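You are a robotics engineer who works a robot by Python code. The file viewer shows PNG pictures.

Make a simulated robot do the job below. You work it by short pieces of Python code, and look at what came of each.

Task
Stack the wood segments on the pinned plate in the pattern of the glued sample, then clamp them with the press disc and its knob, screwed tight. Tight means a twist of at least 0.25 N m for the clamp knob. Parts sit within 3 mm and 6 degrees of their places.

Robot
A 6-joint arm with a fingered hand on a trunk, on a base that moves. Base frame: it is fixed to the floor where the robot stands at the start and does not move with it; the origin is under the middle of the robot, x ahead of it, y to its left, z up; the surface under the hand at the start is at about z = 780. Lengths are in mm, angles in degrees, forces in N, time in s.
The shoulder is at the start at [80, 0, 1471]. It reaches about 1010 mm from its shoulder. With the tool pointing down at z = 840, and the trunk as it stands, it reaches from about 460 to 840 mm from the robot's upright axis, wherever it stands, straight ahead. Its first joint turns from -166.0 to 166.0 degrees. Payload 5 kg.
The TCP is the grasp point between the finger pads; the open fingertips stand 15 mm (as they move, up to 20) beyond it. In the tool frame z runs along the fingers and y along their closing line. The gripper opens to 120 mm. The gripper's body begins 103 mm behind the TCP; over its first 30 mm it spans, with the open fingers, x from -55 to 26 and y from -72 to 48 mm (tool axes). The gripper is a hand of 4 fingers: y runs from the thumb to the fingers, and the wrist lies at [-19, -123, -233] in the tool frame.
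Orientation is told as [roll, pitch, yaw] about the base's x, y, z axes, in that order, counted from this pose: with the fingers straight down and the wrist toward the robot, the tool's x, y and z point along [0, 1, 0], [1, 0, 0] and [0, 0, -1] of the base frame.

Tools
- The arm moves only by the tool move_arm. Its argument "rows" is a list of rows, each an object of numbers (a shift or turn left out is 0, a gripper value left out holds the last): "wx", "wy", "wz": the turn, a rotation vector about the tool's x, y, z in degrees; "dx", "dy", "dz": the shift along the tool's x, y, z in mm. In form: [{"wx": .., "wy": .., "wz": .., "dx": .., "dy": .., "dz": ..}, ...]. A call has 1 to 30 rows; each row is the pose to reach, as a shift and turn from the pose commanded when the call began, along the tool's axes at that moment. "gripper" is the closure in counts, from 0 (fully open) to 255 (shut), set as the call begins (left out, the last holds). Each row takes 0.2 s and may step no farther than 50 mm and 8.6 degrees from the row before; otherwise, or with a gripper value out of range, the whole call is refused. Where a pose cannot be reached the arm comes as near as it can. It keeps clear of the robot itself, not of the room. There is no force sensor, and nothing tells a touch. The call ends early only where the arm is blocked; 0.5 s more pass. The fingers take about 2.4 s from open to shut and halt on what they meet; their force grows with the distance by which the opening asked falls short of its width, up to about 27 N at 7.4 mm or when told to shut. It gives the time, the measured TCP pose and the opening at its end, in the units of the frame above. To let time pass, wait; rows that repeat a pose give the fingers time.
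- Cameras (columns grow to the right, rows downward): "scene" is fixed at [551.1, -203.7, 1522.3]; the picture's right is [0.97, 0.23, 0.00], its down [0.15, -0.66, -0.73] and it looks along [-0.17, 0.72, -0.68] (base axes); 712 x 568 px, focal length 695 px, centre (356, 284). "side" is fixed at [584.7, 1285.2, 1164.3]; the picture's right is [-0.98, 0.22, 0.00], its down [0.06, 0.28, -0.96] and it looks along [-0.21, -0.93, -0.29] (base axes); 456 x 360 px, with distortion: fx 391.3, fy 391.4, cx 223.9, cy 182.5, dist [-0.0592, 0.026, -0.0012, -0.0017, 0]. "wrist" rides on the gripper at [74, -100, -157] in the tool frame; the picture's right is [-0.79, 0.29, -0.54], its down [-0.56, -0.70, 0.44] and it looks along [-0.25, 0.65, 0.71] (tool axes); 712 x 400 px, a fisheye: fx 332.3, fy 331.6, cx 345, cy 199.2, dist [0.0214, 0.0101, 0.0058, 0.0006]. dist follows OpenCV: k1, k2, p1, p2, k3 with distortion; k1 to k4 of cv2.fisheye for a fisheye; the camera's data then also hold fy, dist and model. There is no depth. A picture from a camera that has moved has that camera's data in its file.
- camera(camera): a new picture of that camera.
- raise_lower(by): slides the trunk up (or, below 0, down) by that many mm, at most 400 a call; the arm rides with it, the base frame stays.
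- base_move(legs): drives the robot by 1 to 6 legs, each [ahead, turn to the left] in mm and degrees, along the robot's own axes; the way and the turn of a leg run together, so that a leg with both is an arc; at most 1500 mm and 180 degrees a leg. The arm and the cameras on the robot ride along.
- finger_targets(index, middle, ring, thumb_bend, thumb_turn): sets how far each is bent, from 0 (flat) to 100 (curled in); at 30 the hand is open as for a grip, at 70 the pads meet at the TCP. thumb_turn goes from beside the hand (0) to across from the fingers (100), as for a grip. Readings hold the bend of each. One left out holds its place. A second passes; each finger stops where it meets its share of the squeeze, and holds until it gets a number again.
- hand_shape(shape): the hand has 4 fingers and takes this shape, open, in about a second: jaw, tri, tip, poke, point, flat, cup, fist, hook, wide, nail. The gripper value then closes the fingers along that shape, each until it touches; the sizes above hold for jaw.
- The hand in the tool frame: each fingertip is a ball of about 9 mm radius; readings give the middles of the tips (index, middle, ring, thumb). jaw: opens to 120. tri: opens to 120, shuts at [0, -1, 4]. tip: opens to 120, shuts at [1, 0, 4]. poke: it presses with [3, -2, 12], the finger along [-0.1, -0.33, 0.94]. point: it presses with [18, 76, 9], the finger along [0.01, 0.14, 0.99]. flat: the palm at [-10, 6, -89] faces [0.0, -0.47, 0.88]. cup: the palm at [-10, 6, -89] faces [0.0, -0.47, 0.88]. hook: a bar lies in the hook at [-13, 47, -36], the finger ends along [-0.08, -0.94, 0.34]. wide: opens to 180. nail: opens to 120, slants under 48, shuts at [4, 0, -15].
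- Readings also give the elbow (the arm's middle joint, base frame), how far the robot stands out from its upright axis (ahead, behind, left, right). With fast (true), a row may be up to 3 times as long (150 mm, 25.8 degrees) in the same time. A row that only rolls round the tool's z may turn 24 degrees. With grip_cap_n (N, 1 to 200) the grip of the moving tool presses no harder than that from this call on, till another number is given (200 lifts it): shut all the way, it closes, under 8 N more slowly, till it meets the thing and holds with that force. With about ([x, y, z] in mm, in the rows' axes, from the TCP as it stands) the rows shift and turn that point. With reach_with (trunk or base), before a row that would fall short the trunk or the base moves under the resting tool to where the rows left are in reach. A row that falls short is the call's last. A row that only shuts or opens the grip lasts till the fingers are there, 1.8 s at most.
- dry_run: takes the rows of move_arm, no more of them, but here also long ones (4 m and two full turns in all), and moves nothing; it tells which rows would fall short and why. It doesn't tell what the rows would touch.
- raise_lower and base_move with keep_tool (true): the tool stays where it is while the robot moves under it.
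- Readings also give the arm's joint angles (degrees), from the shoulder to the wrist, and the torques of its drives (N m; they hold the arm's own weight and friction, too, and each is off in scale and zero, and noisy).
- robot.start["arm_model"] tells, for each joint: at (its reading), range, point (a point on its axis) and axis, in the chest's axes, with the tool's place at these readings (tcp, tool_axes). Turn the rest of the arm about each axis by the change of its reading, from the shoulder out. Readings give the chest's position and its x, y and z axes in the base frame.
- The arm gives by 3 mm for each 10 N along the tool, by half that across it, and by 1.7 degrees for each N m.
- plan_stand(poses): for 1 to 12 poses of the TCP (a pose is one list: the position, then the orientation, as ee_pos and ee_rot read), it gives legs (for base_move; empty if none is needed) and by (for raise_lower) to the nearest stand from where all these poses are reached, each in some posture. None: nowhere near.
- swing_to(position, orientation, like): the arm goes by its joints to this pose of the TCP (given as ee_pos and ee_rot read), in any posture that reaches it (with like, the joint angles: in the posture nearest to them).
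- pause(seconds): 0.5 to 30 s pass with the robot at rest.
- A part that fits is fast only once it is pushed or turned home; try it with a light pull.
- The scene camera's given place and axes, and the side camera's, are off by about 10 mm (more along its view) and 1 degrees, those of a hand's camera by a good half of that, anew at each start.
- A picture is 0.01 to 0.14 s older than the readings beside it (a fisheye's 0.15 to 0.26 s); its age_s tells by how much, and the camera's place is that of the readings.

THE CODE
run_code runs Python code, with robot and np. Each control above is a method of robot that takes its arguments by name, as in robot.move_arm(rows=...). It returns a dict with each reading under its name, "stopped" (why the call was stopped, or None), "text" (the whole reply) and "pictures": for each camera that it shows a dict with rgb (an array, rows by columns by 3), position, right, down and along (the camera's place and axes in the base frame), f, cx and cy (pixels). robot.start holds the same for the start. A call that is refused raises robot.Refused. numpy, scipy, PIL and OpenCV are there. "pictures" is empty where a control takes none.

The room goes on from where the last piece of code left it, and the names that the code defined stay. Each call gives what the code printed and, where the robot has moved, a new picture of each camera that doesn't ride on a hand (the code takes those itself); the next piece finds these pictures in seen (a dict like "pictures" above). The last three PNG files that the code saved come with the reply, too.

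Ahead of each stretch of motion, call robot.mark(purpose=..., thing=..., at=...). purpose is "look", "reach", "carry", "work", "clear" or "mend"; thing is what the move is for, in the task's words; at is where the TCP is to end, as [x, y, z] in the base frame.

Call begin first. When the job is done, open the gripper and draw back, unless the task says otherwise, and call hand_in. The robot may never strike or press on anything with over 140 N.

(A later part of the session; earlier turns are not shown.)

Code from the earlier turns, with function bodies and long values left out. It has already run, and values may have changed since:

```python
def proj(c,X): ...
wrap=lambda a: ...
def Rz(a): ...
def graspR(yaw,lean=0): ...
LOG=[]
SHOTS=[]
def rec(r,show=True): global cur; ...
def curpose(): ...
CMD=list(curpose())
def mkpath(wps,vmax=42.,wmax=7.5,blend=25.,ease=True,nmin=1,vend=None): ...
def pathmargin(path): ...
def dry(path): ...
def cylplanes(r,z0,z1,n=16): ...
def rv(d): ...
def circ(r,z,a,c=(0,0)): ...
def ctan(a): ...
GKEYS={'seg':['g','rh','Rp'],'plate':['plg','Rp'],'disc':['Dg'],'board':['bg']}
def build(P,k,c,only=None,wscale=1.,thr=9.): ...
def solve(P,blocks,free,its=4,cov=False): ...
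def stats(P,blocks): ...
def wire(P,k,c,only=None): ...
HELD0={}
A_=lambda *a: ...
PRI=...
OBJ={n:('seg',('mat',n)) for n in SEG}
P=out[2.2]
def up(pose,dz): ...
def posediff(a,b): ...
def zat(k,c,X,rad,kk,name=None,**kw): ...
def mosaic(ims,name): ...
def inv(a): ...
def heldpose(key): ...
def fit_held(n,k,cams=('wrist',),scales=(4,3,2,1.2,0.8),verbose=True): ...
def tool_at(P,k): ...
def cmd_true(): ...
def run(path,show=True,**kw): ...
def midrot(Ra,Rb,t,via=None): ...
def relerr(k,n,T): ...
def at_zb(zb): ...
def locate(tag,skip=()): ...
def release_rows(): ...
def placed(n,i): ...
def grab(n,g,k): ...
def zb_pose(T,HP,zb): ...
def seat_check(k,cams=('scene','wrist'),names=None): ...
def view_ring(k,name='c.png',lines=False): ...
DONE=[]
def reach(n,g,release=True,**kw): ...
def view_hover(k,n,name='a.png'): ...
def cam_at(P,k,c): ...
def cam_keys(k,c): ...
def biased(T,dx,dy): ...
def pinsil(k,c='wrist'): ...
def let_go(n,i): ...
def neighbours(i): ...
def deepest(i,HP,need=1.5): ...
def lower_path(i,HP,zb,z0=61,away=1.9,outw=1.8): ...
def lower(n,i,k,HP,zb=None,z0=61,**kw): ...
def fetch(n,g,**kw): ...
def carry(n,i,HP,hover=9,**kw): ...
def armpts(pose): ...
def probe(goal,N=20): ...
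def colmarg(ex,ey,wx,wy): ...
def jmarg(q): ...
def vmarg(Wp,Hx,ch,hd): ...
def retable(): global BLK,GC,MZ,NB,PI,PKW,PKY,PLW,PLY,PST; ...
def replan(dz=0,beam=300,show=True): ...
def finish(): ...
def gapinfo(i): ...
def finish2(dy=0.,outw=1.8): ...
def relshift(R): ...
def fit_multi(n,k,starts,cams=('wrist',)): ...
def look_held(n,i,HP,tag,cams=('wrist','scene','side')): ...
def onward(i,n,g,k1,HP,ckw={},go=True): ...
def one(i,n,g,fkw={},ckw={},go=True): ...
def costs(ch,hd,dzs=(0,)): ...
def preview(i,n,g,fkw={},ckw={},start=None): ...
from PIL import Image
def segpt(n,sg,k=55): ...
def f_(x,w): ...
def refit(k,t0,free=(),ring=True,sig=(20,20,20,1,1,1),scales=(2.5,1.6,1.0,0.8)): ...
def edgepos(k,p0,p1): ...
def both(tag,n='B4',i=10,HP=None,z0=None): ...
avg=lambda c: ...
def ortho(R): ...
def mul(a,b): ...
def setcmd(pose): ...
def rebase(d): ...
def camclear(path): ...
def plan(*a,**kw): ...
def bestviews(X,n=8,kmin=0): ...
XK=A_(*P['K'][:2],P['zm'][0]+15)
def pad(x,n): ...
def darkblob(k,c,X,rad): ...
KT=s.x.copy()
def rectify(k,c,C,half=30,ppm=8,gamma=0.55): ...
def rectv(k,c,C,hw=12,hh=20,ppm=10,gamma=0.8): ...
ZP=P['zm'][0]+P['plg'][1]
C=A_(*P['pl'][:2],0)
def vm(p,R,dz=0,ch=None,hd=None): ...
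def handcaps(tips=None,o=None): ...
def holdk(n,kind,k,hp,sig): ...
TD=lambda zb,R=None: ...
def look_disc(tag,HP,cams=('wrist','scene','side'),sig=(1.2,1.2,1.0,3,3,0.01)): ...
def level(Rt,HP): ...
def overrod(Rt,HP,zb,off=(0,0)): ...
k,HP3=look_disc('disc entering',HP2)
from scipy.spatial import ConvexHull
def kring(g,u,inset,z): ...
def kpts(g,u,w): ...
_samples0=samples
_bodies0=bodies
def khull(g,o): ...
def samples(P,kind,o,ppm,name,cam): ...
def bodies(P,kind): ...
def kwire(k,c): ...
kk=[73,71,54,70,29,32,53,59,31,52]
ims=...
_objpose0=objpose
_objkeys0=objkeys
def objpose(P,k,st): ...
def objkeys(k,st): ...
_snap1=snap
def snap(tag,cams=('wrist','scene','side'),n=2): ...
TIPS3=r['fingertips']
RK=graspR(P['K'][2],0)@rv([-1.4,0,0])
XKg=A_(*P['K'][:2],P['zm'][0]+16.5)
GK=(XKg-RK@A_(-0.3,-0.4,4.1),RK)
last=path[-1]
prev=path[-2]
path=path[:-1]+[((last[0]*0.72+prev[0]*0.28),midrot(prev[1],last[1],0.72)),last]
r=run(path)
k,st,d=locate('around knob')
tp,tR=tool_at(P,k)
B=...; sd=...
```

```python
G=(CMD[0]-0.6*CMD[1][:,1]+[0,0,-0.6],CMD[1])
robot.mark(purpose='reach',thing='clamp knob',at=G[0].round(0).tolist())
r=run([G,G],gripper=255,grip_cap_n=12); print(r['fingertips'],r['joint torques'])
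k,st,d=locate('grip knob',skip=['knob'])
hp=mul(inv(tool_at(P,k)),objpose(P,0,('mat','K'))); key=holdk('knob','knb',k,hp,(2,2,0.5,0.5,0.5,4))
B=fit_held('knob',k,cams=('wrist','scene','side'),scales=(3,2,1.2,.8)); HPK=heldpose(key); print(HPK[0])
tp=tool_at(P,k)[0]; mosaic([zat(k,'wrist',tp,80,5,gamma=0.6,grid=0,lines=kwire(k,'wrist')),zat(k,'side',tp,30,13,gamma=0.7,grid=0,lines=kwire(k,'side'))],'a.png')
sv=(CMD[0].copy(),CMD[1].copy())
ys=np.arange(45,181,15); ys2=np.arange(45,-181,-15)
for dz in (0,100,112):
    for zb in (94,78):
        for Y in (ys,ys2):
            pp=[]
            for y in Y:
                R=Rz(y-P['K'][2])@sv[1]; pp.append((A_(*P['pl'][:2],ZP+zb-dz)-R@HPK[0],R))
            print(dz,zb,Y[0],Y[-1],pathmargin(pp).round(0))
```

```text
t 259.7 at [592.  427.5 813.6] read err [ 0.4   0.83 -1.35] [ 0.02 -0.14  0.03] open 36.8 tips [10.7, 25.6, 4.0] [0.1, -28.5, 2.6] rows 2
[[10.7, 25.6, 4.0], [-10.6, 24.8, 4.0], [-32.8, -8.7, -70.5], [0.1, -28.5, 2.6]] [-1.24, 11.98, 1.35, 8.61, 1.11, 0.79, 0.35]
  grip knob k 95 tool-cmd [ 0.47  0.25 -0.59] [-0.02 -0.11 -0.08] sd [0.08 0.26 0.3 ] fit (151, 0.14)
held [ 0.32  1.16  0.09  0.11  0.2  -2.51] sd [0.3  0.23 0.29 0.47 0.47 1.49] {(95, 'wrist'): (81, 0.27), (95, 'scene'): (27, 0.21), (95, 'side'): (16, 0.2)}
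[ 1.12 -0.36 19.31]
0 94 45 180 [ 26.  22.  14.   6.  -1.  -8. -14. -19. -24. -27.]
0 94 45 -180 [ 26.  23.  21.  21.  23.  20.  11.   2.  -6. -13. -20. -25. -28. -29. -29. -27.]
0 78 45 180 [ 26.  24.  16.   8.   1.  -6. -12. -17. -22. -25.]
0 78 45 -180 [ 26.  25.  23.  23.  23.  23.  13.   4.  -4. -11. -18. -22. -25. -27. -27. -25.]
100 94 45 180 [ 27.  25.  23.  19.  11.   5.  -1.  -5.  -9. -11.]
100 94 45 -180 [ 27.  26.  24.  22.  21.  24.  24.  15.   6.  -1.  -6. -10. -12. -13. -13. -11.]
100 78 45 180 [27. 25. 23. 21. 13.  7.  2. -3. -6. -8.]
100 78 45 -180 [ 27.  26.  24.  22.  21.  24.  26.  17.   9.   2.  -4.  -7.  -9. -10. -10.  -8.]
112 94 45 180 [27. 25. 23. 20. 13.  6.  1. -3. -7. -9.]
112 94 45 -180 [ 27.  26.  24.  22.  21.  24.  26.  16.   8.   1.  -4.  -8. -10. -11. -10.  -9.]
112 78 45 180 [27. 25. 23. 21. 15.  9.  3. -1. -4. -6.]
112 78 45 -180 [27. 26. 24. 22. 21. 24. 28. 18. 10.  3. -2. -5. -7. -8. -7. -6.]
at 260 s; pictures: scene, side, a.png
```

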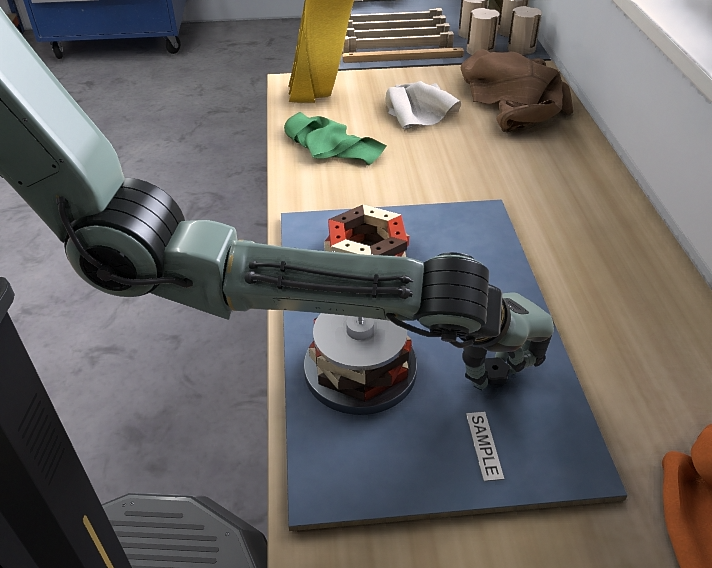

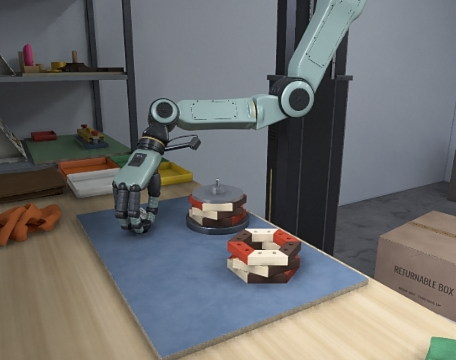

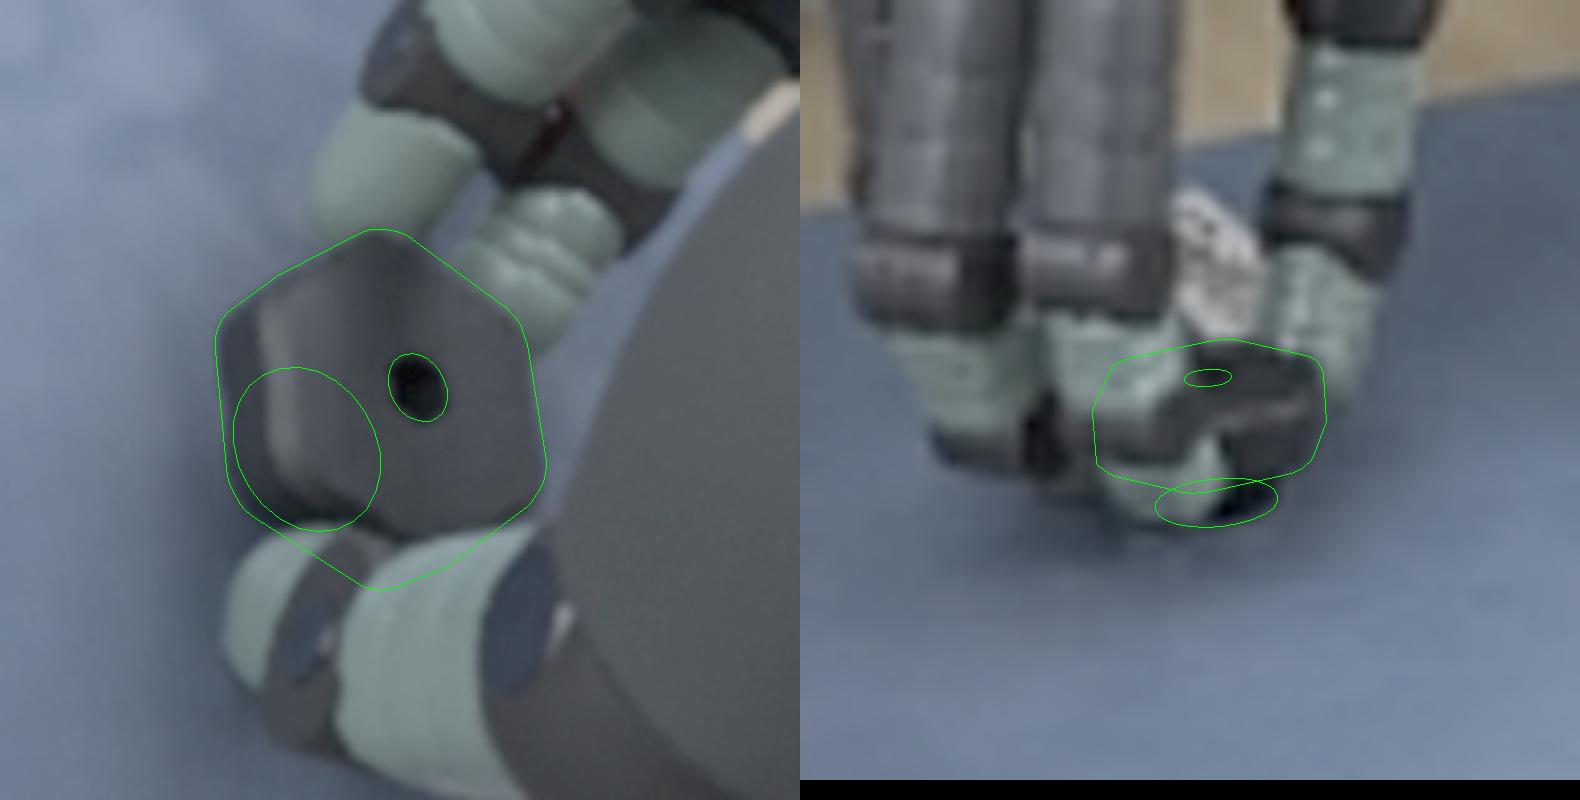

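```python
OBJ.pop('knob'); setcmd(cmd_true())
robot.mark(purpose='carry',thing='clamp knob',at=overrod(CMD[1],HPK,94)[0].round(0).tolist())
z0=cur['chest position'][2]; e0=np.array(cur['ee_pos'])
r=rec(robot.raise_lower(by=110),False); dz=r['chest position'][2]-z0; print(r['time_s'],r['stopped'],dz,np.array(r['ee_pos'])-e0,r['opening'],r['trunk travel left (down, up)'])
assert not r['stopped'] and r['opening']>28
rebase([0,0,dz]); setcmd(cmd_true()); print(posediff(curpose(),CMD))
def look_knob(tag,HP,cams=('wrist','scene','side'),sig=(1.2,1.2,1.0,2,2,3)):
    k=len(SHOTS); key='h%d'%k; HELD0[key]=HP; P[key]=np.zeros(6); OBJ['knob']=('knob',('held',key))
    try: k,st,d=locate(tag)
    finally: OBJ.pop('knob')
    PRI[key]=(0,A_(*sig)); B=fit_held('knob',k,cams=cams,scales=(2,1.2,1,.8)); p,R=objpose(P,k,('held',key))
    print('  knob bottom centre vs rod',(p-A_(*P['pl'][:2],ZP)).round(2),'axis tilt',np.degrees(R[:2,2]).round(2),'angle %.1f'%np.degrees(np.arctan2(R[1,0],R[0,0]))); return k,heldpose(key)
def view_knob(k,name='a.png'):
    c=objpose(P,k,SHOTS[k]['objs']['knob'][1])[0]+[0,0,8]; rodl=lambda cam:[proj(cam_at(P,k,cam),np.array([C+[0,0,ZP+78],C+[0,0,ZP+94]]))]
    mosaic([zat(k,'wrist',c,70,4,gamma=0.6,grid=0,lines=kwire(k,'wrist')+rodl('wrist')),zat(k,'scene',c,28,10,gamma=0.6,grid=0,lines=kwire(k,'scene')+rodl('scene')),zat(k,'side',c,20,14,gamma=0.7,grid=0,lines=kwire(k,'side')+rodl('side'))],name)
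HOV=overrod(Rz(8)@CMD[1],HPK,94+6); d_=(CMD[0]-HOV[0])*[1,1,0]; d_/=np.linalg.norm(d_)
path=mkpath([(HOV[0]+d_*70+[0,0,9],HOV[1]),up(HOV,9),HOV],vmax=38,blend=30); print(np.array([p for p,R in path]).round(0))
d=dry(path); assert d.startswith('every row'),d
run(path); rec(robot.pause(seconds=0.5),False)
k,HPK2=look_knob('knob over rod',HPK); view_knob(k)
```

```text
261.6 None 107.79999999999995 [  0.7   0.  110.3] 34.3 [-835.0, 5.0]
(array([1.1 , 0.83, 1.15]), array([-0.05, -0.22,  0.03]))
[[577. 426. 924.]
 [548. 423. 928.]
 [512. 419. 933.]
 [475. 415. 937.]
 [439. 411. 938.]
 [415. 408. 938.]
 [411. 408. 929.]]
t 263.3 at [411.3 407.5 929. ] read err [ 1.51 -1.05  2.58] [-0.2   0.13 -0.07] open 34.2 tips [11.0, 24.8, 4.1] [-0.4, -26.7, 2.7] rows 7
  knob over rod k 96 tool-cmd [ 0.73 -0.41  1.58] [-0.08  0.12  0.08] sd [0.18 0.19 0.27] fit (868, 0.21)
held [-0.57  0.07  0.27  0.94  0.08  0.41] sd [0.34 0.29 0.21 0.78 0.81 1.  ] {(96, 'wrist'): (78, 0.27), (96, 'scene'): (50, 0.21), (96, 'side'): (15, 0.13)}
  knob bottom centre vs rod [  0.33  -0.88 101.85] axis tilt [ 0.96 -0.36] angle 57.7
at 264 s; pictures: scene, side, a.png
```

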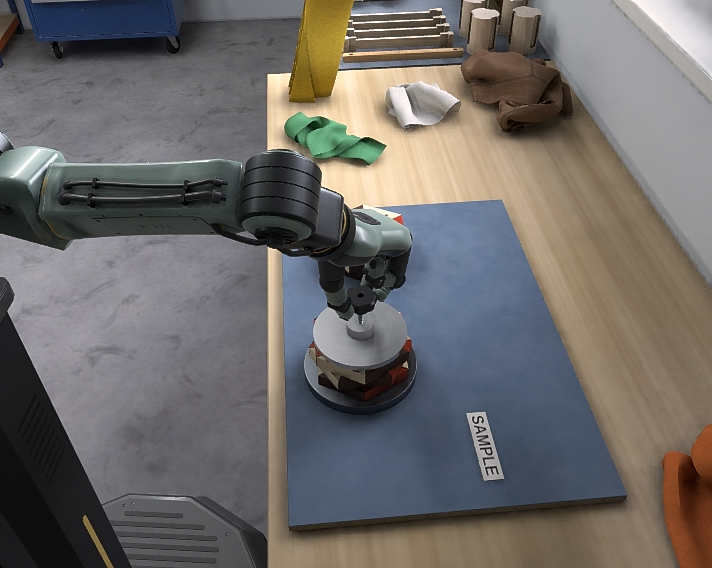

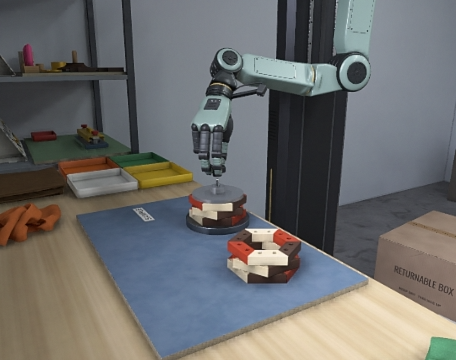

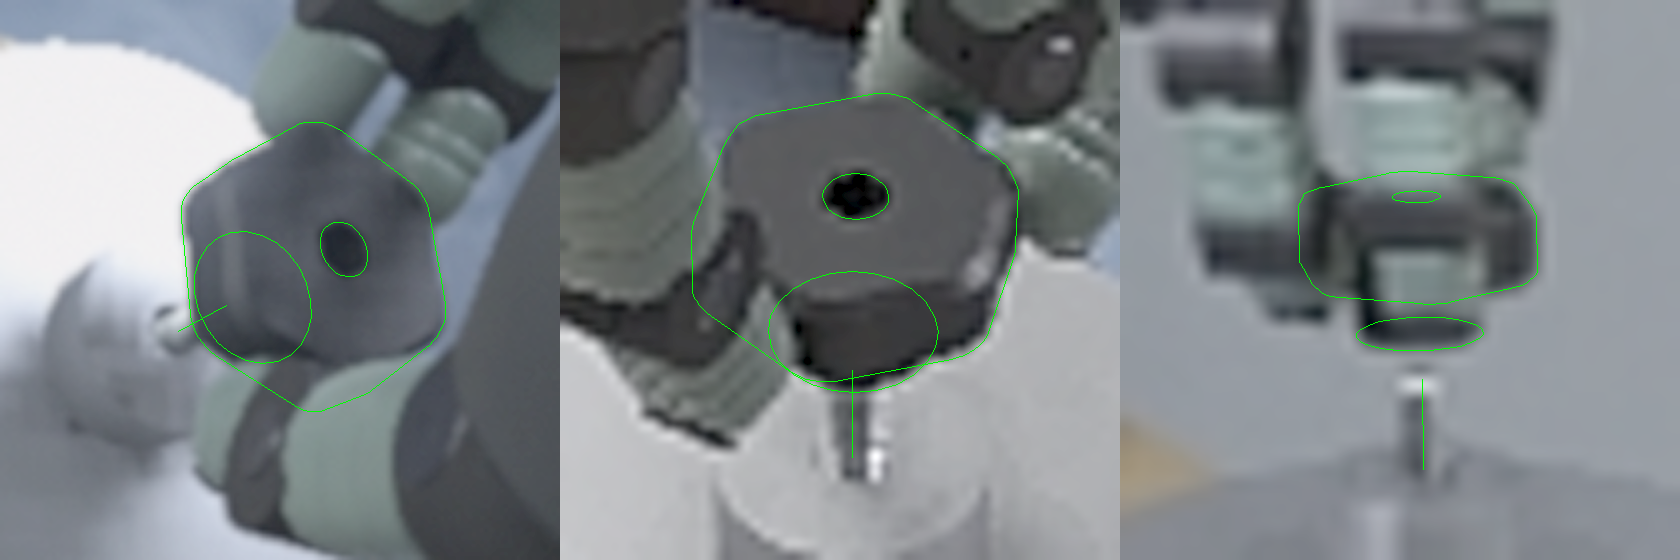

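```python
rebase([0,0,1.8]); setcmd(tool_at(P,k))
path=[overrod(CMD[1],HPK2,z) for z in (99,96,94.5,93,92)]
robot.mark(purpose='carry',thing='clamp knob',at=path[-1][0].round(0).tolist())
t0_=cur['joint torques']; r=run(path); r=rec(robot.pause(seconds=0.5),False); print(t0_,r['joint torques'],r['fingertips'])
k,HPK3=look_knob('knob on rod',HPK2); view_knob(k)
```

```text
t 265.3 at [411.4 408.1 920.8] read err [ 0.73 -0.34  2.83] [ 0.11 -0.23 -0.18] open 28.2 tips [10.3, 19.1, 2.7] [-0.9, -17.7, 2.0] rows 5
[-0.6, 5.34, 1.53, 8.46, 1.22, 0.64, 0.39] [-2.36, 2.74, 1.47, 6.03, 1.14, 0.03, 0.41] [[11.2, 18.4, 2.9], [-11.6, 20.0, 4.3], [-33.2, -4.8, -77.9], [-1.5, -19.0, 1.8]]
  knob on rod k 97 tool-cmd [2.19 0.37 3.63] [ 0.01 -0.25 -0.03] sd [0.17 0.18 0.25] fit (885, 0.2)
held [ 0.32  0.83  0.52 -0.71 -1.02  3.58] sd [0.51 0.46 0.34 1.25 1.37 1.71] {(97, 'wrist'): (48, 0.31), (97, 'scene'): (26, 0.67), (97, 'side'): (10, 0.7)}
  knob bottom centre vs rod [ 1.74  1.09 96.14] axis tilt [-1.38 -0.54] angle 61.3
at 266 s; pictures: scene, side, a.png
```

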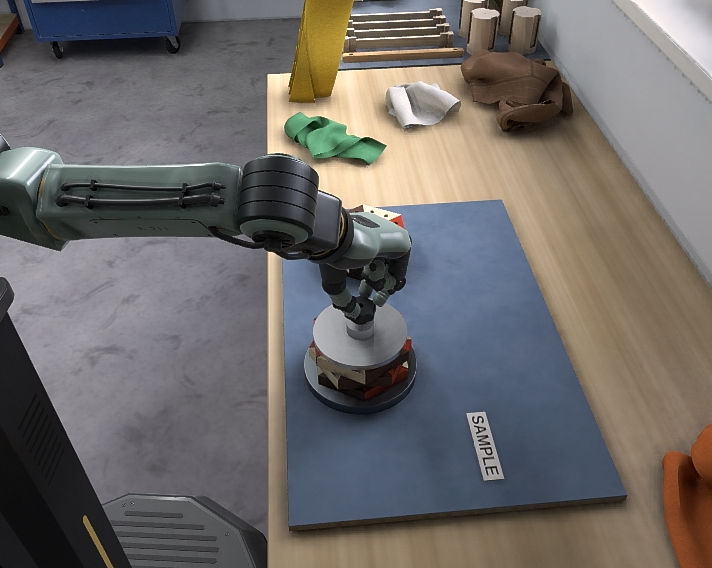

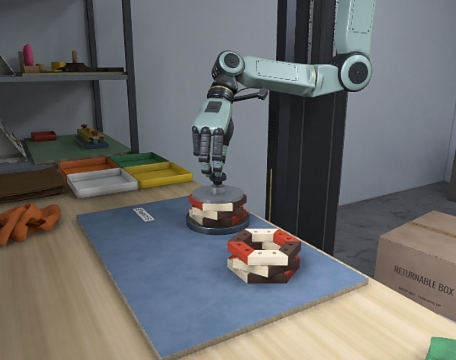

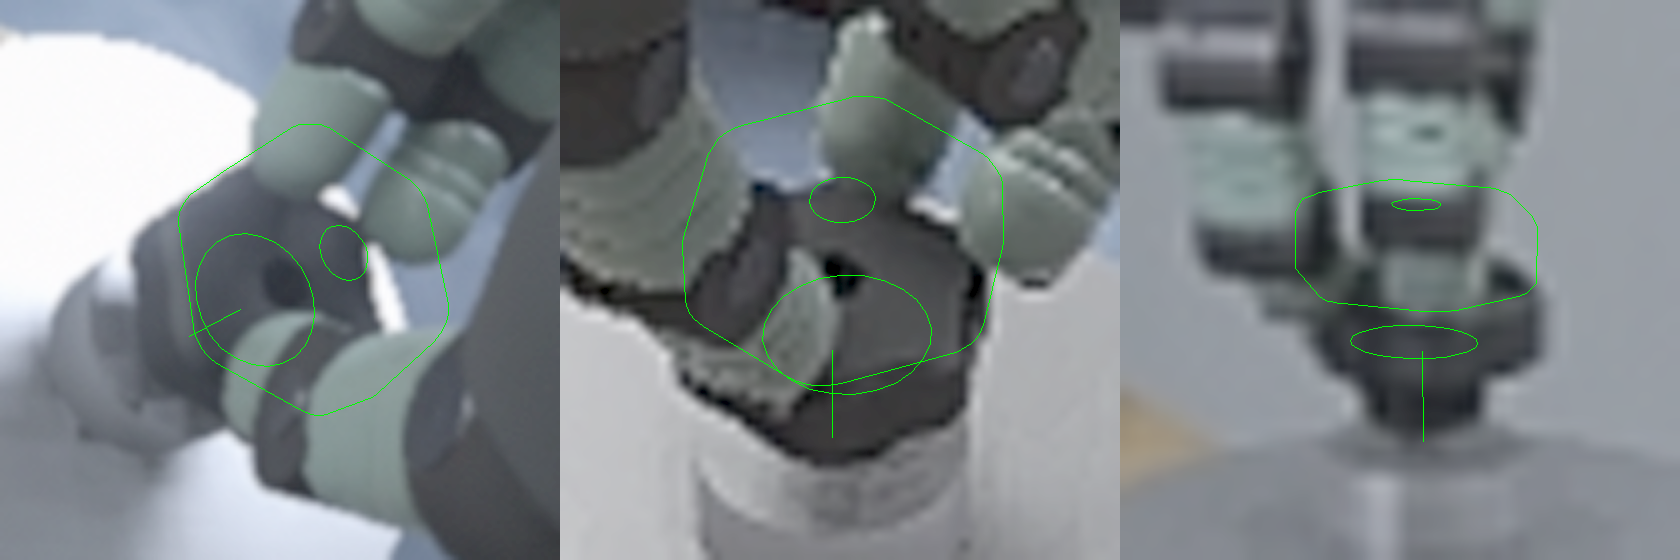

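```python
def fit_knob(k,x0,cams=('wrist','scene','side'),sig=(0.7,0.7,3,2,2,8),starts=None,verbose=True):
    key='K%d'%k; SHOTS[k]['objs']['knob']=('knb',('fix',key)); best=[]
    for s0 in (starts or [np.zeros(6)]):
        P[key]=np.array(x0,float)+s0; PRI[key]=(A_(0,0,P[key][2],0,0,P[key][5]),A_(*sig))
        for ws in (2,1.3,1,.8):
            B=sum([build(P,k,c,only=['knob'],wscale=ws if c=='wrist' else min(ws,1.3),thr=4) for c in cams],[]); sd=solve(P,B,[key],3)
        r_=np.concatenate([b['f'](P)*b['SG'] for b in B]); best.append((float(np.exp(-(r_/0.4)**2).sum()),P[key].copy(),sd[key],stats(P,B)))
    best.sort(key=lambda x:-x[0]); P[key]=best[0][1]
    if verbose: print('  knob',k,P[key].round(2),'sd',best[0][2].round(2),best[0][3],[(round(b[0]),round(b[1][2],1),round(b[1][5])) for b in best])
    return P[key].copy()
x=fit_knob(97,A_(0,0,82,0,0,58),starts=[A_(0,0,z,0,0,a) for z in (-3,0,3) for a in (-15,0,15)]); view_knob(97)
tp,tR=tool_at(P,97); print([(tp+tR@np.array(t)-A_(*P['pl'][:2],ZP)).round(1) for t in cur['fingertips']])
c=C+[0,0,ZP+90]; mosaic([zat(97,'wrist',c,70,4,gamma=0.6,grid=0),zat(97,'scene',c,28,10,gamma=0.6,grid=0),zat(97,'side',c,20,14,gamma=0.7,grid=0)],'b.png')
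for r in LOG[-3:]: print(r['text'])
```

```text
knob 97 [-0.16  0.14 82.81 -0.04  0.27 60.44] sd [0.36 0.43 0.3  1.1  1.03 1.43] {(97, 'wrist'): (47, 0.24), (97, 'scene'): (26, 0.23), (97, 'side'): (22, 0.12)} [(61, np.float64(82.8), 60), (61, np.float64(82.9), 62), (60, np.float64(82.8), 60), (60, np.float64(82.7), 60), (59, np.float64(82.7), 60), (59, np.float64(82.8), 62), (59, np.float64(82.7), 60), (58, np.float64(82.7), 60), (47, np.float64(82.5), 63)]
[array([  2.8,  21.8, 112.1]), array([ 23.3,  11.7, 111.3]), array([ 26.5, -21.8, 193.2]), array([ -5.1, -16.9, 112.3])]
Traceback (most recent call last):
  File "code152", line 14, in <module>
    for r in LOG[-3:]: print(r['text'])
                             ~^^^^^^^^
KeyError: 'text'
at 266 s; pictures: a.png, b.png
```

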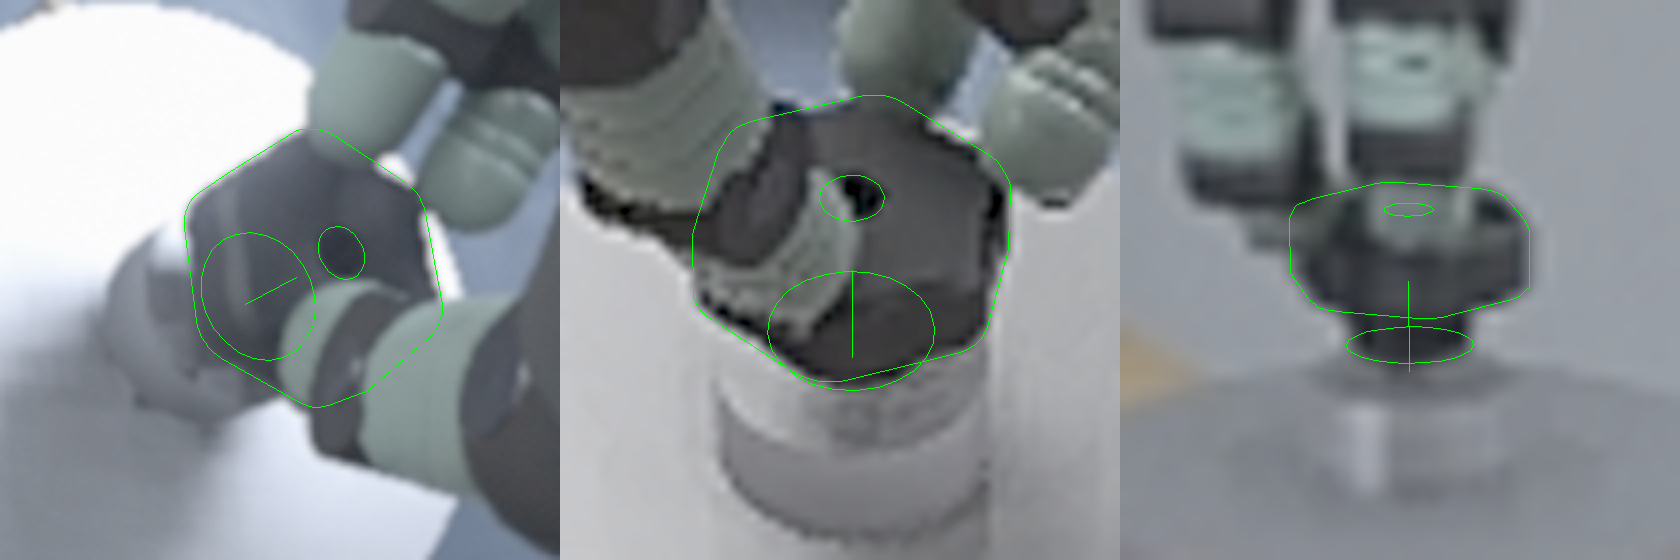

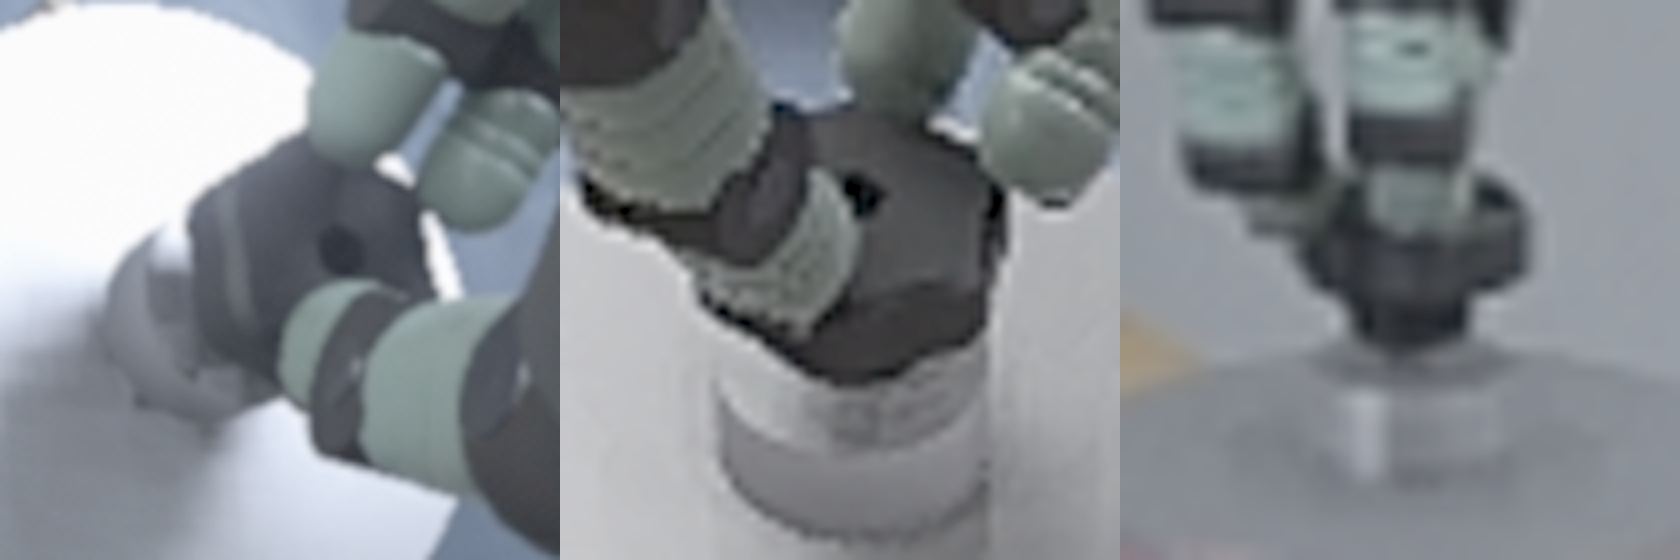

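```python
P['Kf']=x.copy(); PRI['Kf']=(x.copy(),A_(.5,.5,1,1,1,3)); OBJ['knob']=('knob',('fix','Kf'))
def kpose(yaw,zb,off=(0,0)): return (A_(P['pl'][0]+off[0],P['pl'][1]+off[1],ZP+zb+19.5),graspR(yaw,0))
setcmd(cmd_true()); print(CMD[0],posediff(curpose(),CMD))
G=kpose(120.4,82.8); S0=(CMD[0].copy(),CMD[1].copy())
ts=[0,0.0,0.07,0.2,0.33,0.46,0.6,0.73,0.86,0.96,1]; zs=[-0.15,-0.2,-0.2,-0.15,0,0.2,0.42,0.64,0.84,0.96,1]
path=[(S0[0]+(G[0]-S0[0])*[t,t,z],midrot(S0[1],G[1],t)) for t,z in zip(ts,zs)]
print(pathmargin(path).min(),dry(path)[:30])
robot.mark(purpose='mend',thing='clamp knob',at=G[0].round(0).tolist())
r=run(path,gripper=138); print(r['fingertips'],r['joint angles'],r['joints allow a turn about the tool\'s z of'] if 'joints allow a turn about the tool\'s z of' in r else '')
k,st,d=locate('around knob'); x=fit_knob(k,P['Kf']); view_knob(k); tp,tR=tool_at(P,k); print('tool',tp-A_(*P['pl'][:2],ZP))
```

```text
[410.66 408.56 920.98] (array([ 3.34, -0.86,  4.32]), array([-0.15, -0.23, -0.11]))
7.604145281926577 every row is in reach
fingerti
t 268.3 at [410.5 408.2 912. ] read err [0.62 0.86 0.6 ] [ 0.22  0.01 -0.  ] open 55.2 tips [10.5, 35.6, 4.8] [0.2, -38.2, 2.2] rows 11
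[[10.5, 35.6, 4.8], [-10.7, 37.0, 5.6], [-33.0, -8.1, -65.0], [0.2, -38.2, 2.2]] [95.3, 14.6, 0.0, 77.6, 34.4, -107.5, -110.7] [210.0, -20.0]
  around knob k 98 tool-cmd [ 0.57 -0.49 -0.49] [-0.01 -0.11 -0.13] sd [0.17 0.21 0.29] fit (237, 0.26)
  knob 98 [ 0.27 -0.95 82.52 -1.26  0.75 61.53] sd [0.29 0.4  0.39 0.69 0.89 0.96] {(98, 'wrist'): (85, 0.21), (98, 'scene'): (25, 0.53), (98, 'side'): (18, 0.17)} [(74, np.float64(82.5), 62)]
tool [  0.57  -0.49 101.81]
at 268 s; pictures: scene, side, a.png
```

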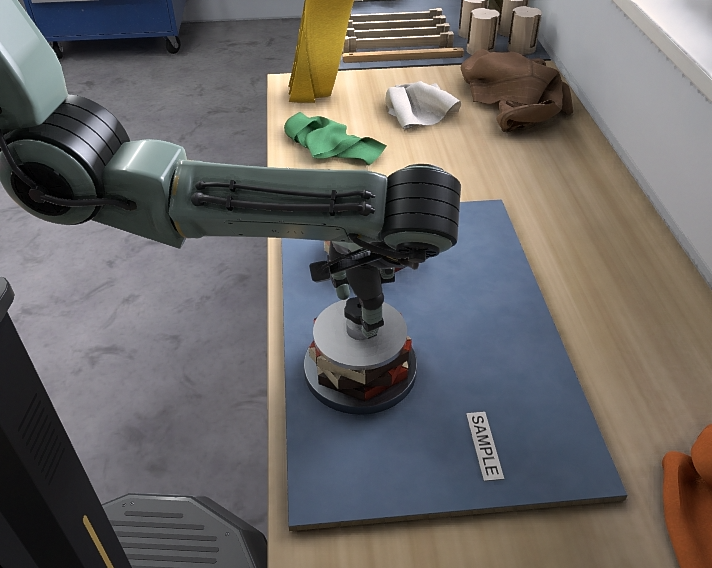

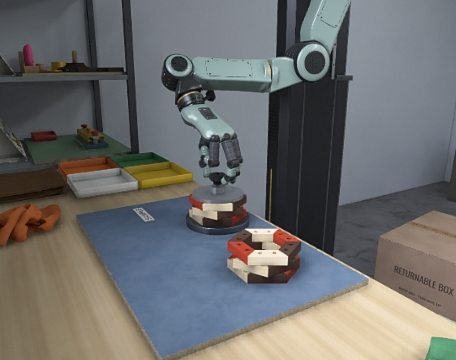

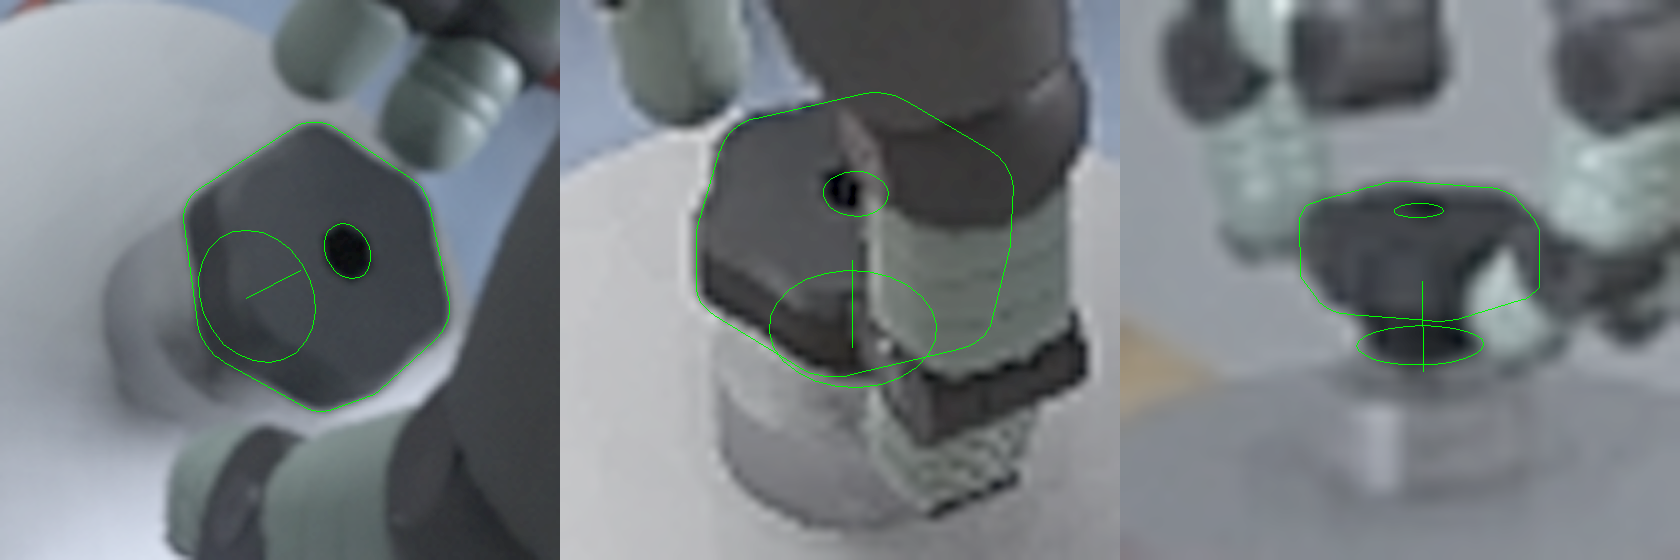

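```python
def rollpath(A,ang,step,dz=0.):
    n=int(np.ceil(abs(ang)/step))+1
    if n<=3: s=np.arange(1,n+1)/n
    else: w=np.r_[0.5,np.ones(n-2),0.5]; s=np.cumsum(w)/w.sum()
    return [(A[0]+[0,0,dz*t],Rz(ang*t)@A[1]) for t in s]
def platecheck(k):
    pl0=P['pl'].copy()
    for ws in (2,1.2,.9):
        B=sum([build(P,k,c,only=['plate']+[n for i,n in DONE],wscale=ws,thr=5) for c in ('scene','side')],[]); solve(P,B,['pl'],3)
    o=P['pl'].copy(); P['pl']=pl0; print('  plate shift',(o-pl0).round(2),stats(P,B)); return o
platecheck(98)
robot.mark(purpose='work',thing='clamp knob',at=CMD[0].round(0).tolist())
G=(CMD[0]+[-0.4,0.3,0],CMD[1]); r=run([G,G],gripper=255,grip_cap_n=15); print(r['fingertips'],r['joint torques'])
path=rollpath(G,-180,12,-1.0); print(pathmargin(path).min())
try: r=run(path)
except robot.Refused as e:
    print('refused',e); r=run(rollpath(G,-180,12,0))
print(r['fingertips'],r['joint torques'],r['joint angles'])
k,st,d=locate('stroke 1'); x=fit_knob(k,P['Kf']+[0,0,-0.7,0,0,-180]); view_knob(k); tp,tR=tool_at(P,k); print('tool',tp-A_(*P['pl'][:2],ZP)); platecheck(k)
```

```text
plate shift [-0.12  0.13  0.02] {(98, 'scene'): (360, 0.22), (98, 'side'): (168, 0.31)}
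t 270.2 at [410.1 408.5 912. ] read err [1.32 0.86 0.4 ] [ 0.17  0.1  -0.1 ] open 31.0 tips [11.8, 23.2, 4.9] [-0.1, -28.1, 3.9] rows 2
[[11.8, 23.2, 4.9], [-12.2, 24.8, 5.1], [-33.0, -7.6, -73.7], [-0.1, -28.1, 3.9]] [-0.03, 10.14, 1.31, 7.79, 0.97, -0.15, 0.21]
10.164076798850786
t 273.9 at [410.1 408.5 911. ] read err [ 0.52  0.06 -0.  ] [-0.12 -0.19 -0.1 ] open 29.8 tips [11.8, 23.2, 4.9] [1.0, -27.5, 2.5] rows 16
[[11.8, 23.2, 4.9], [-12.2, 24.8, 5.1], [-32.8, -4.7, -77.1], [1.0, -27.5, 2.5]] [-2.57, 6.65, 1.43, 8.27, -0.67, 0.3, 0.24] [64.1, 1.7, 0.0, 93.9, -37.4, -97.2, 90.4]
  stroke 1 k 99 tool-cmd [ 2.29 -0.93  0.85] [-0.08 -0.14  0.01] sd [0.25 0.22 0.41] fit (149, 0.37)
  knob 99 [   0.77    0.27   82.41    0.      1.94 -115.66] sd [0.41 0.53 0.54 1.15 1.19 2.28] {(99, 'wrist'): (49, 0.25), (99, 'side'): (16, 0.18)} [(40, np.float64(82.4), -116)]
tool [  1.89  -0.63 102.15]
  plate shift [-0.15  0.11  0.04] {(99, 'scene'): (374, 0.22), (99, 'side'): (170, 0.3)}
at 274 s; pictures: scene, side, a.png
```

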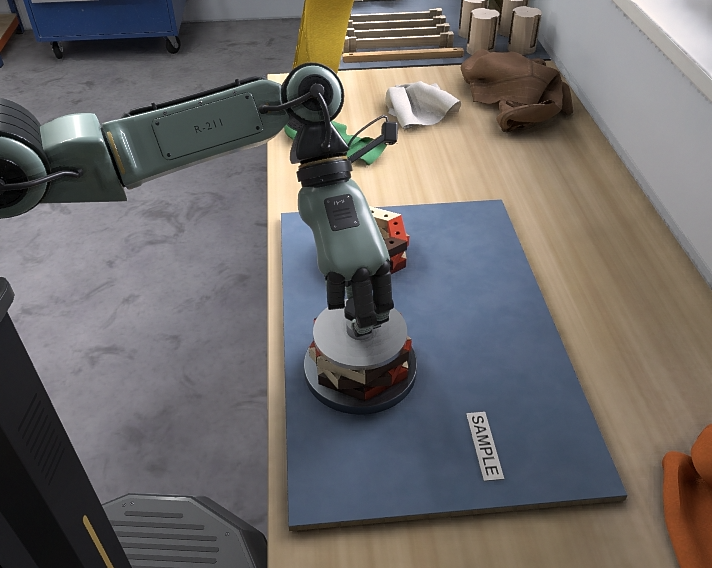

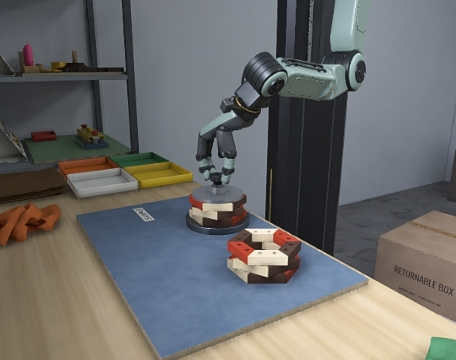

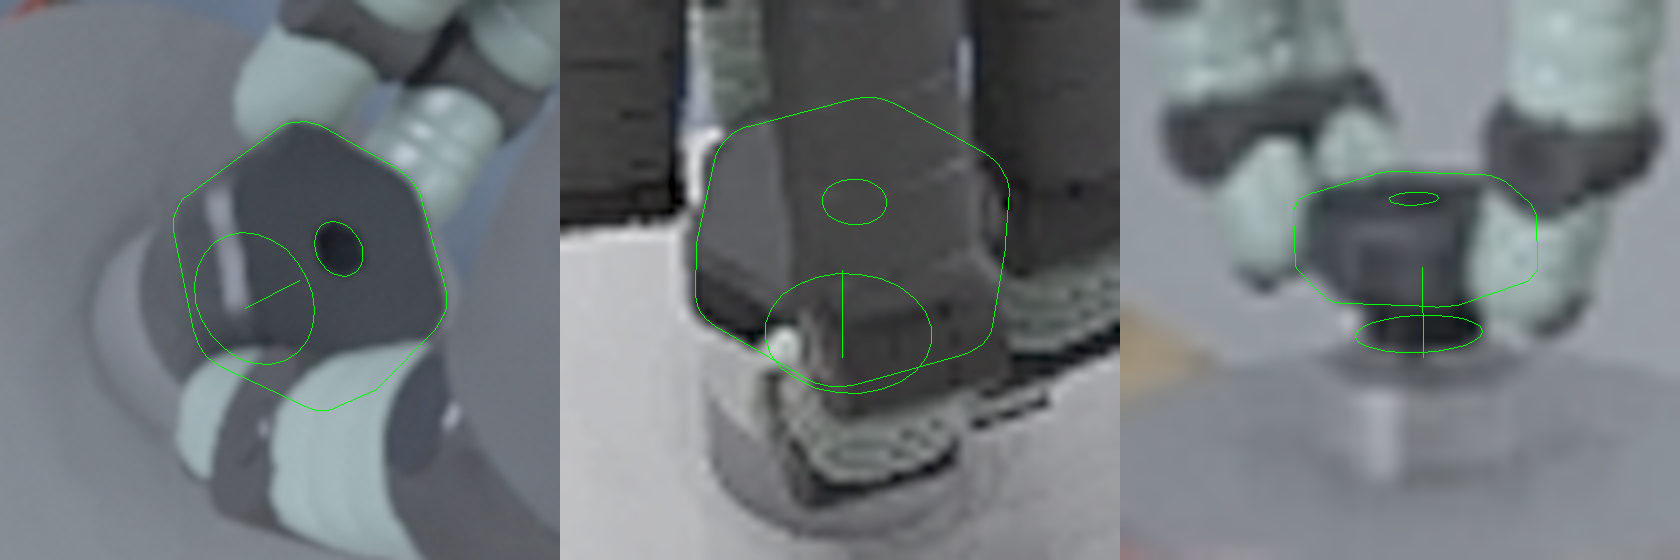

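```python
def kz(k,z0,a0,cams=('wrist','scene','side'),verbose=True):
    key='K%d'%k; SHOTS[k]['objs']['knob']=('knb',('fix',key)); out={}
    for c in list(cams)+['all']:
        P[key]=A_(0,0,z0,0,0,a0); PRI[key]=(P[key].copy(),A_(.01,.01,3,.01,.01,8)); B=[]
        for ws in (1.6,1.2,.9,.8):
            B=sum([build(P,k,cc,only=['knob'],wscale=ws,thr=4) for cc in ([c] if c!='all' else cams)],[])
            if B: sd=solve(P,B,[key],3)
        if B: out[c]=(round(P[key][2],2),round(P[key][5],1),sum(v[0] for v in stats(P,B).values()))
    if verbose: print('  k',k,{c:tuple(float(x) for x in v) for c,v in out.items()})
    return out
def back(ang=180,dz=0.,dxy=(0,0)):
    A=(CMD[0].copy(),CMD[1].copy()); path=[A]+[(p+A_(dxy[0],dxy[1],0)*(j+1)/11.,R) for j,(p,R) in enumerate(rollpath(A,ang,18,dz))]
    robot.mark(purpose='work',thing='clamp knob',at=path[-1][0].round(0).tolist()); return run(path,gripper=138)
r=back(180); print(r['fingertips'],r['joint torques'])
k,st,d=locate('back 1'); kz(98,82.5,61); kz(k,82,62-180); view_knob(k); platecheck(k)
```

```text
t 278.4 at [410.1 408.5 911. ] read err [ 1.62  1.96 -0.2 ] [-0.09 -0.05  0.4 ] open 55.6 tips [10.7, 36.0, 5.2] [1.4, -38.1, 2.6] rows 12
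[[10.7, 36.0, 5.2], [-12.7, 36.5, 4.1], [-33.1, -8.4, -64.9], [1.4, -38.1, 2.6]] [-1.46, 9.52, 1.58, 7.52, 1.01, -0.42, 0.37]
  back 1 k 100 tool-cmd [2.13 0.89 1.38] [ 0.11 -0.1  -0.2 ] sd [0.17 0.22 0.29] fit (233, 0.35)
  k 98 {'wrist': (81.65, 62.1, 83.0), 'scene': (83.22, 61.0, 25.0), 'side': (83.07, 61.9, 18.0), 'all': (81.93, 62.9, 128.0)}
  k 100 {'wrist': (83.34, -119.5, 86.0), 'scene': (82.52, -117.6, 28.0), 'side': (82.51, -117.6, 17.0), 'all': (83.23, -117.0, 129.0)}
  plate shift [-0.13  0.12  0.03] {(100, 'scene'): (365, 0.21), (100, 'side'): (169, 0.3)}
at 278 s; pictures: scene, side, a.png
```

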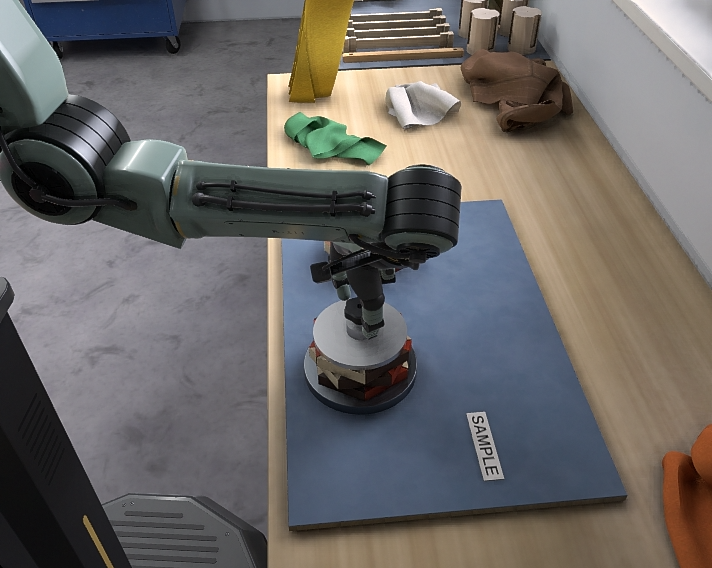

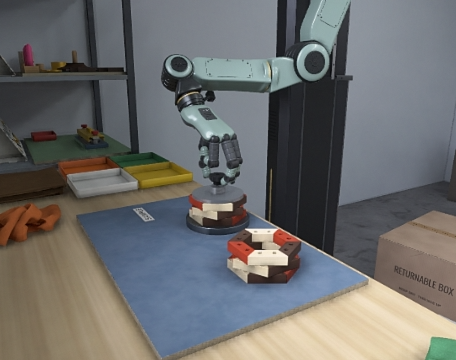

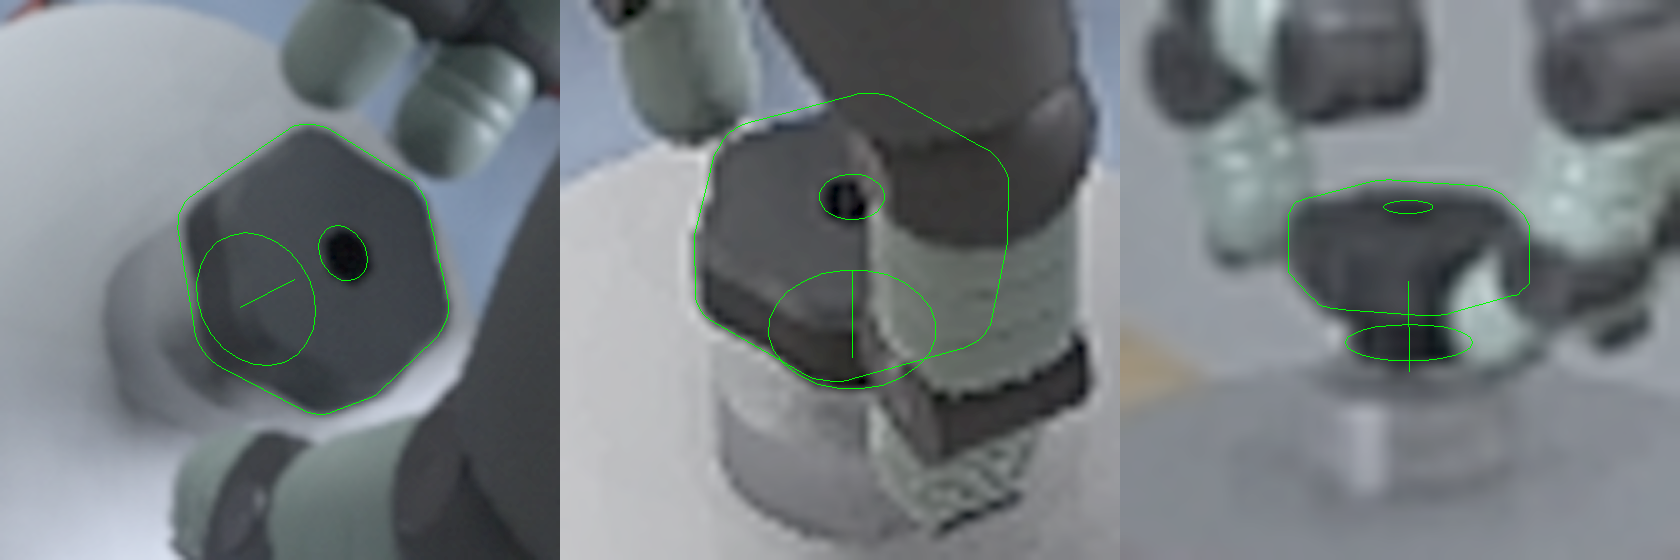

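```python
KZ=[(100,82.5,62.4)]
def stroke(ang=180,cap=12,step=13,dxy=(0,0),dz=None):
    A=(CMD[0]+A_(dxy[0],dxy[1],0),CMD[1].copy()); path=[A]+rollpath(A,-ang,step,-1.25*ang/360 if dz is None else dz)
    robot.mark(purpose='work',thing='clamp knob',at=path[-1][0].round(0).tolist()); r=run(path,gripper=255,grip_cap_n=cap,show=False)
    print('t',r['time_s'],'stroke end err',*posediff(curpose(),CMD),'open',r['opening'],'torques',r['joint torques'],'tips',r['fingertips'][0],r['fingertips'][1],r['fingertips'][3]); return r
def cycle(dxy=(0,0),cap=12):
    stroke(180,cap,dxy=dxy); k1=snap('stroke'); back(180); k=snap('back'); z,a=KZ[-1][1:]
    o=kz(k,z-0.6,a,cams=('scene','side')); KZ.append((k,(o['scene'][0]+o['side'][0])/2,o['all'][1])); s=platecheck(k)-P['pl']
    assert abs(wrap(KZ[-1][2]-60.5))<12 and np.abs(s).max()<1.5,'knob or plate not as expected'
    return k
k=cycle((-1.2,-0.6))
for j in range(2): k=cycle()
locate('check'); print(KZ); view_knob(k)
```

```text
t 282.2 stroke end err [3.32 2.76 0.52] [-0.02 -0.36 -0.3 ] open 32.0 torques [-1.55, 3.53, 1.87, 6.91, -1.09, -1.25, -0.06] tips [11.8, 22.8, 4.8] [-11.5, 25.2, 4.8] [-0.1, -27.4, 3.1]
t 286.7 at [408.9 407.9 910.4] read err [ 2.12 -0.84 -0.38] [-0.12 -0.19  0.1 ] open 55.0 tips [11.8, 37.3, 5.6] [0.7, -38.4, 4.8] rows 12
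  k 102 {'scene': (81.98, 51.0, 22.0), 'side': (81.86, 62.1, 19.0), 'all': (81.99, 52.6, 38.0)}
  plate shift [-0.19  0.03  0.04] {(102, 'scene'): (370, 0.23), (102, 'side'): (168, 0.31)}
t 291.6 stroke end err [2.82 0.86 0.15] [-0.16 -0.32 -0.3 ] open 32.7 torques [0.85, 4.5, 1.6, 7.48, -1.6, -0.74, 0.11] tips [12.0, 24.5, 5.4] [-10.7, 24.8, 4.0] [0.7, -26.5, 2.7]
t 296.0 at [408.9 407.9 909.8] read err [1.22 0.36 0.85] [ 0.22  0.01 -0.  ] open 54.7 tips [10.9, 36.5, 5.1] [-0.2, -37.9, 3.2] rows 12
  k 104 {'scene': (81.43, 42.1, 21.0), 'side': (81.09, 52.8, 17.0), 'all': (81.38, 41.9, 38.0)}
  plate shift [-0.21  0.03  0.01] {(104, 'scene'): (361, 0.23), (104, 'side'): (171, 0.32)}
Traceback (most recent call last):
  File "code156", line 12, in <module>
    for j in range(2): k=cycle()
                         ~~~~~^^
  File "code156", line 9, in cycle
    assert abs(wrap(KZ[-1][2]-60.5))<12 and np.abs(s).max()<1.5,'knob or plate not as expected'
           ^^^^^^^^^^^^^^^^^^^^^^^^^^^^^^^^^^^^^^^^^^^^^^^^^^^^
AssertionError: knob or plate not as expected
at 296 s; pictures: scene, side
```

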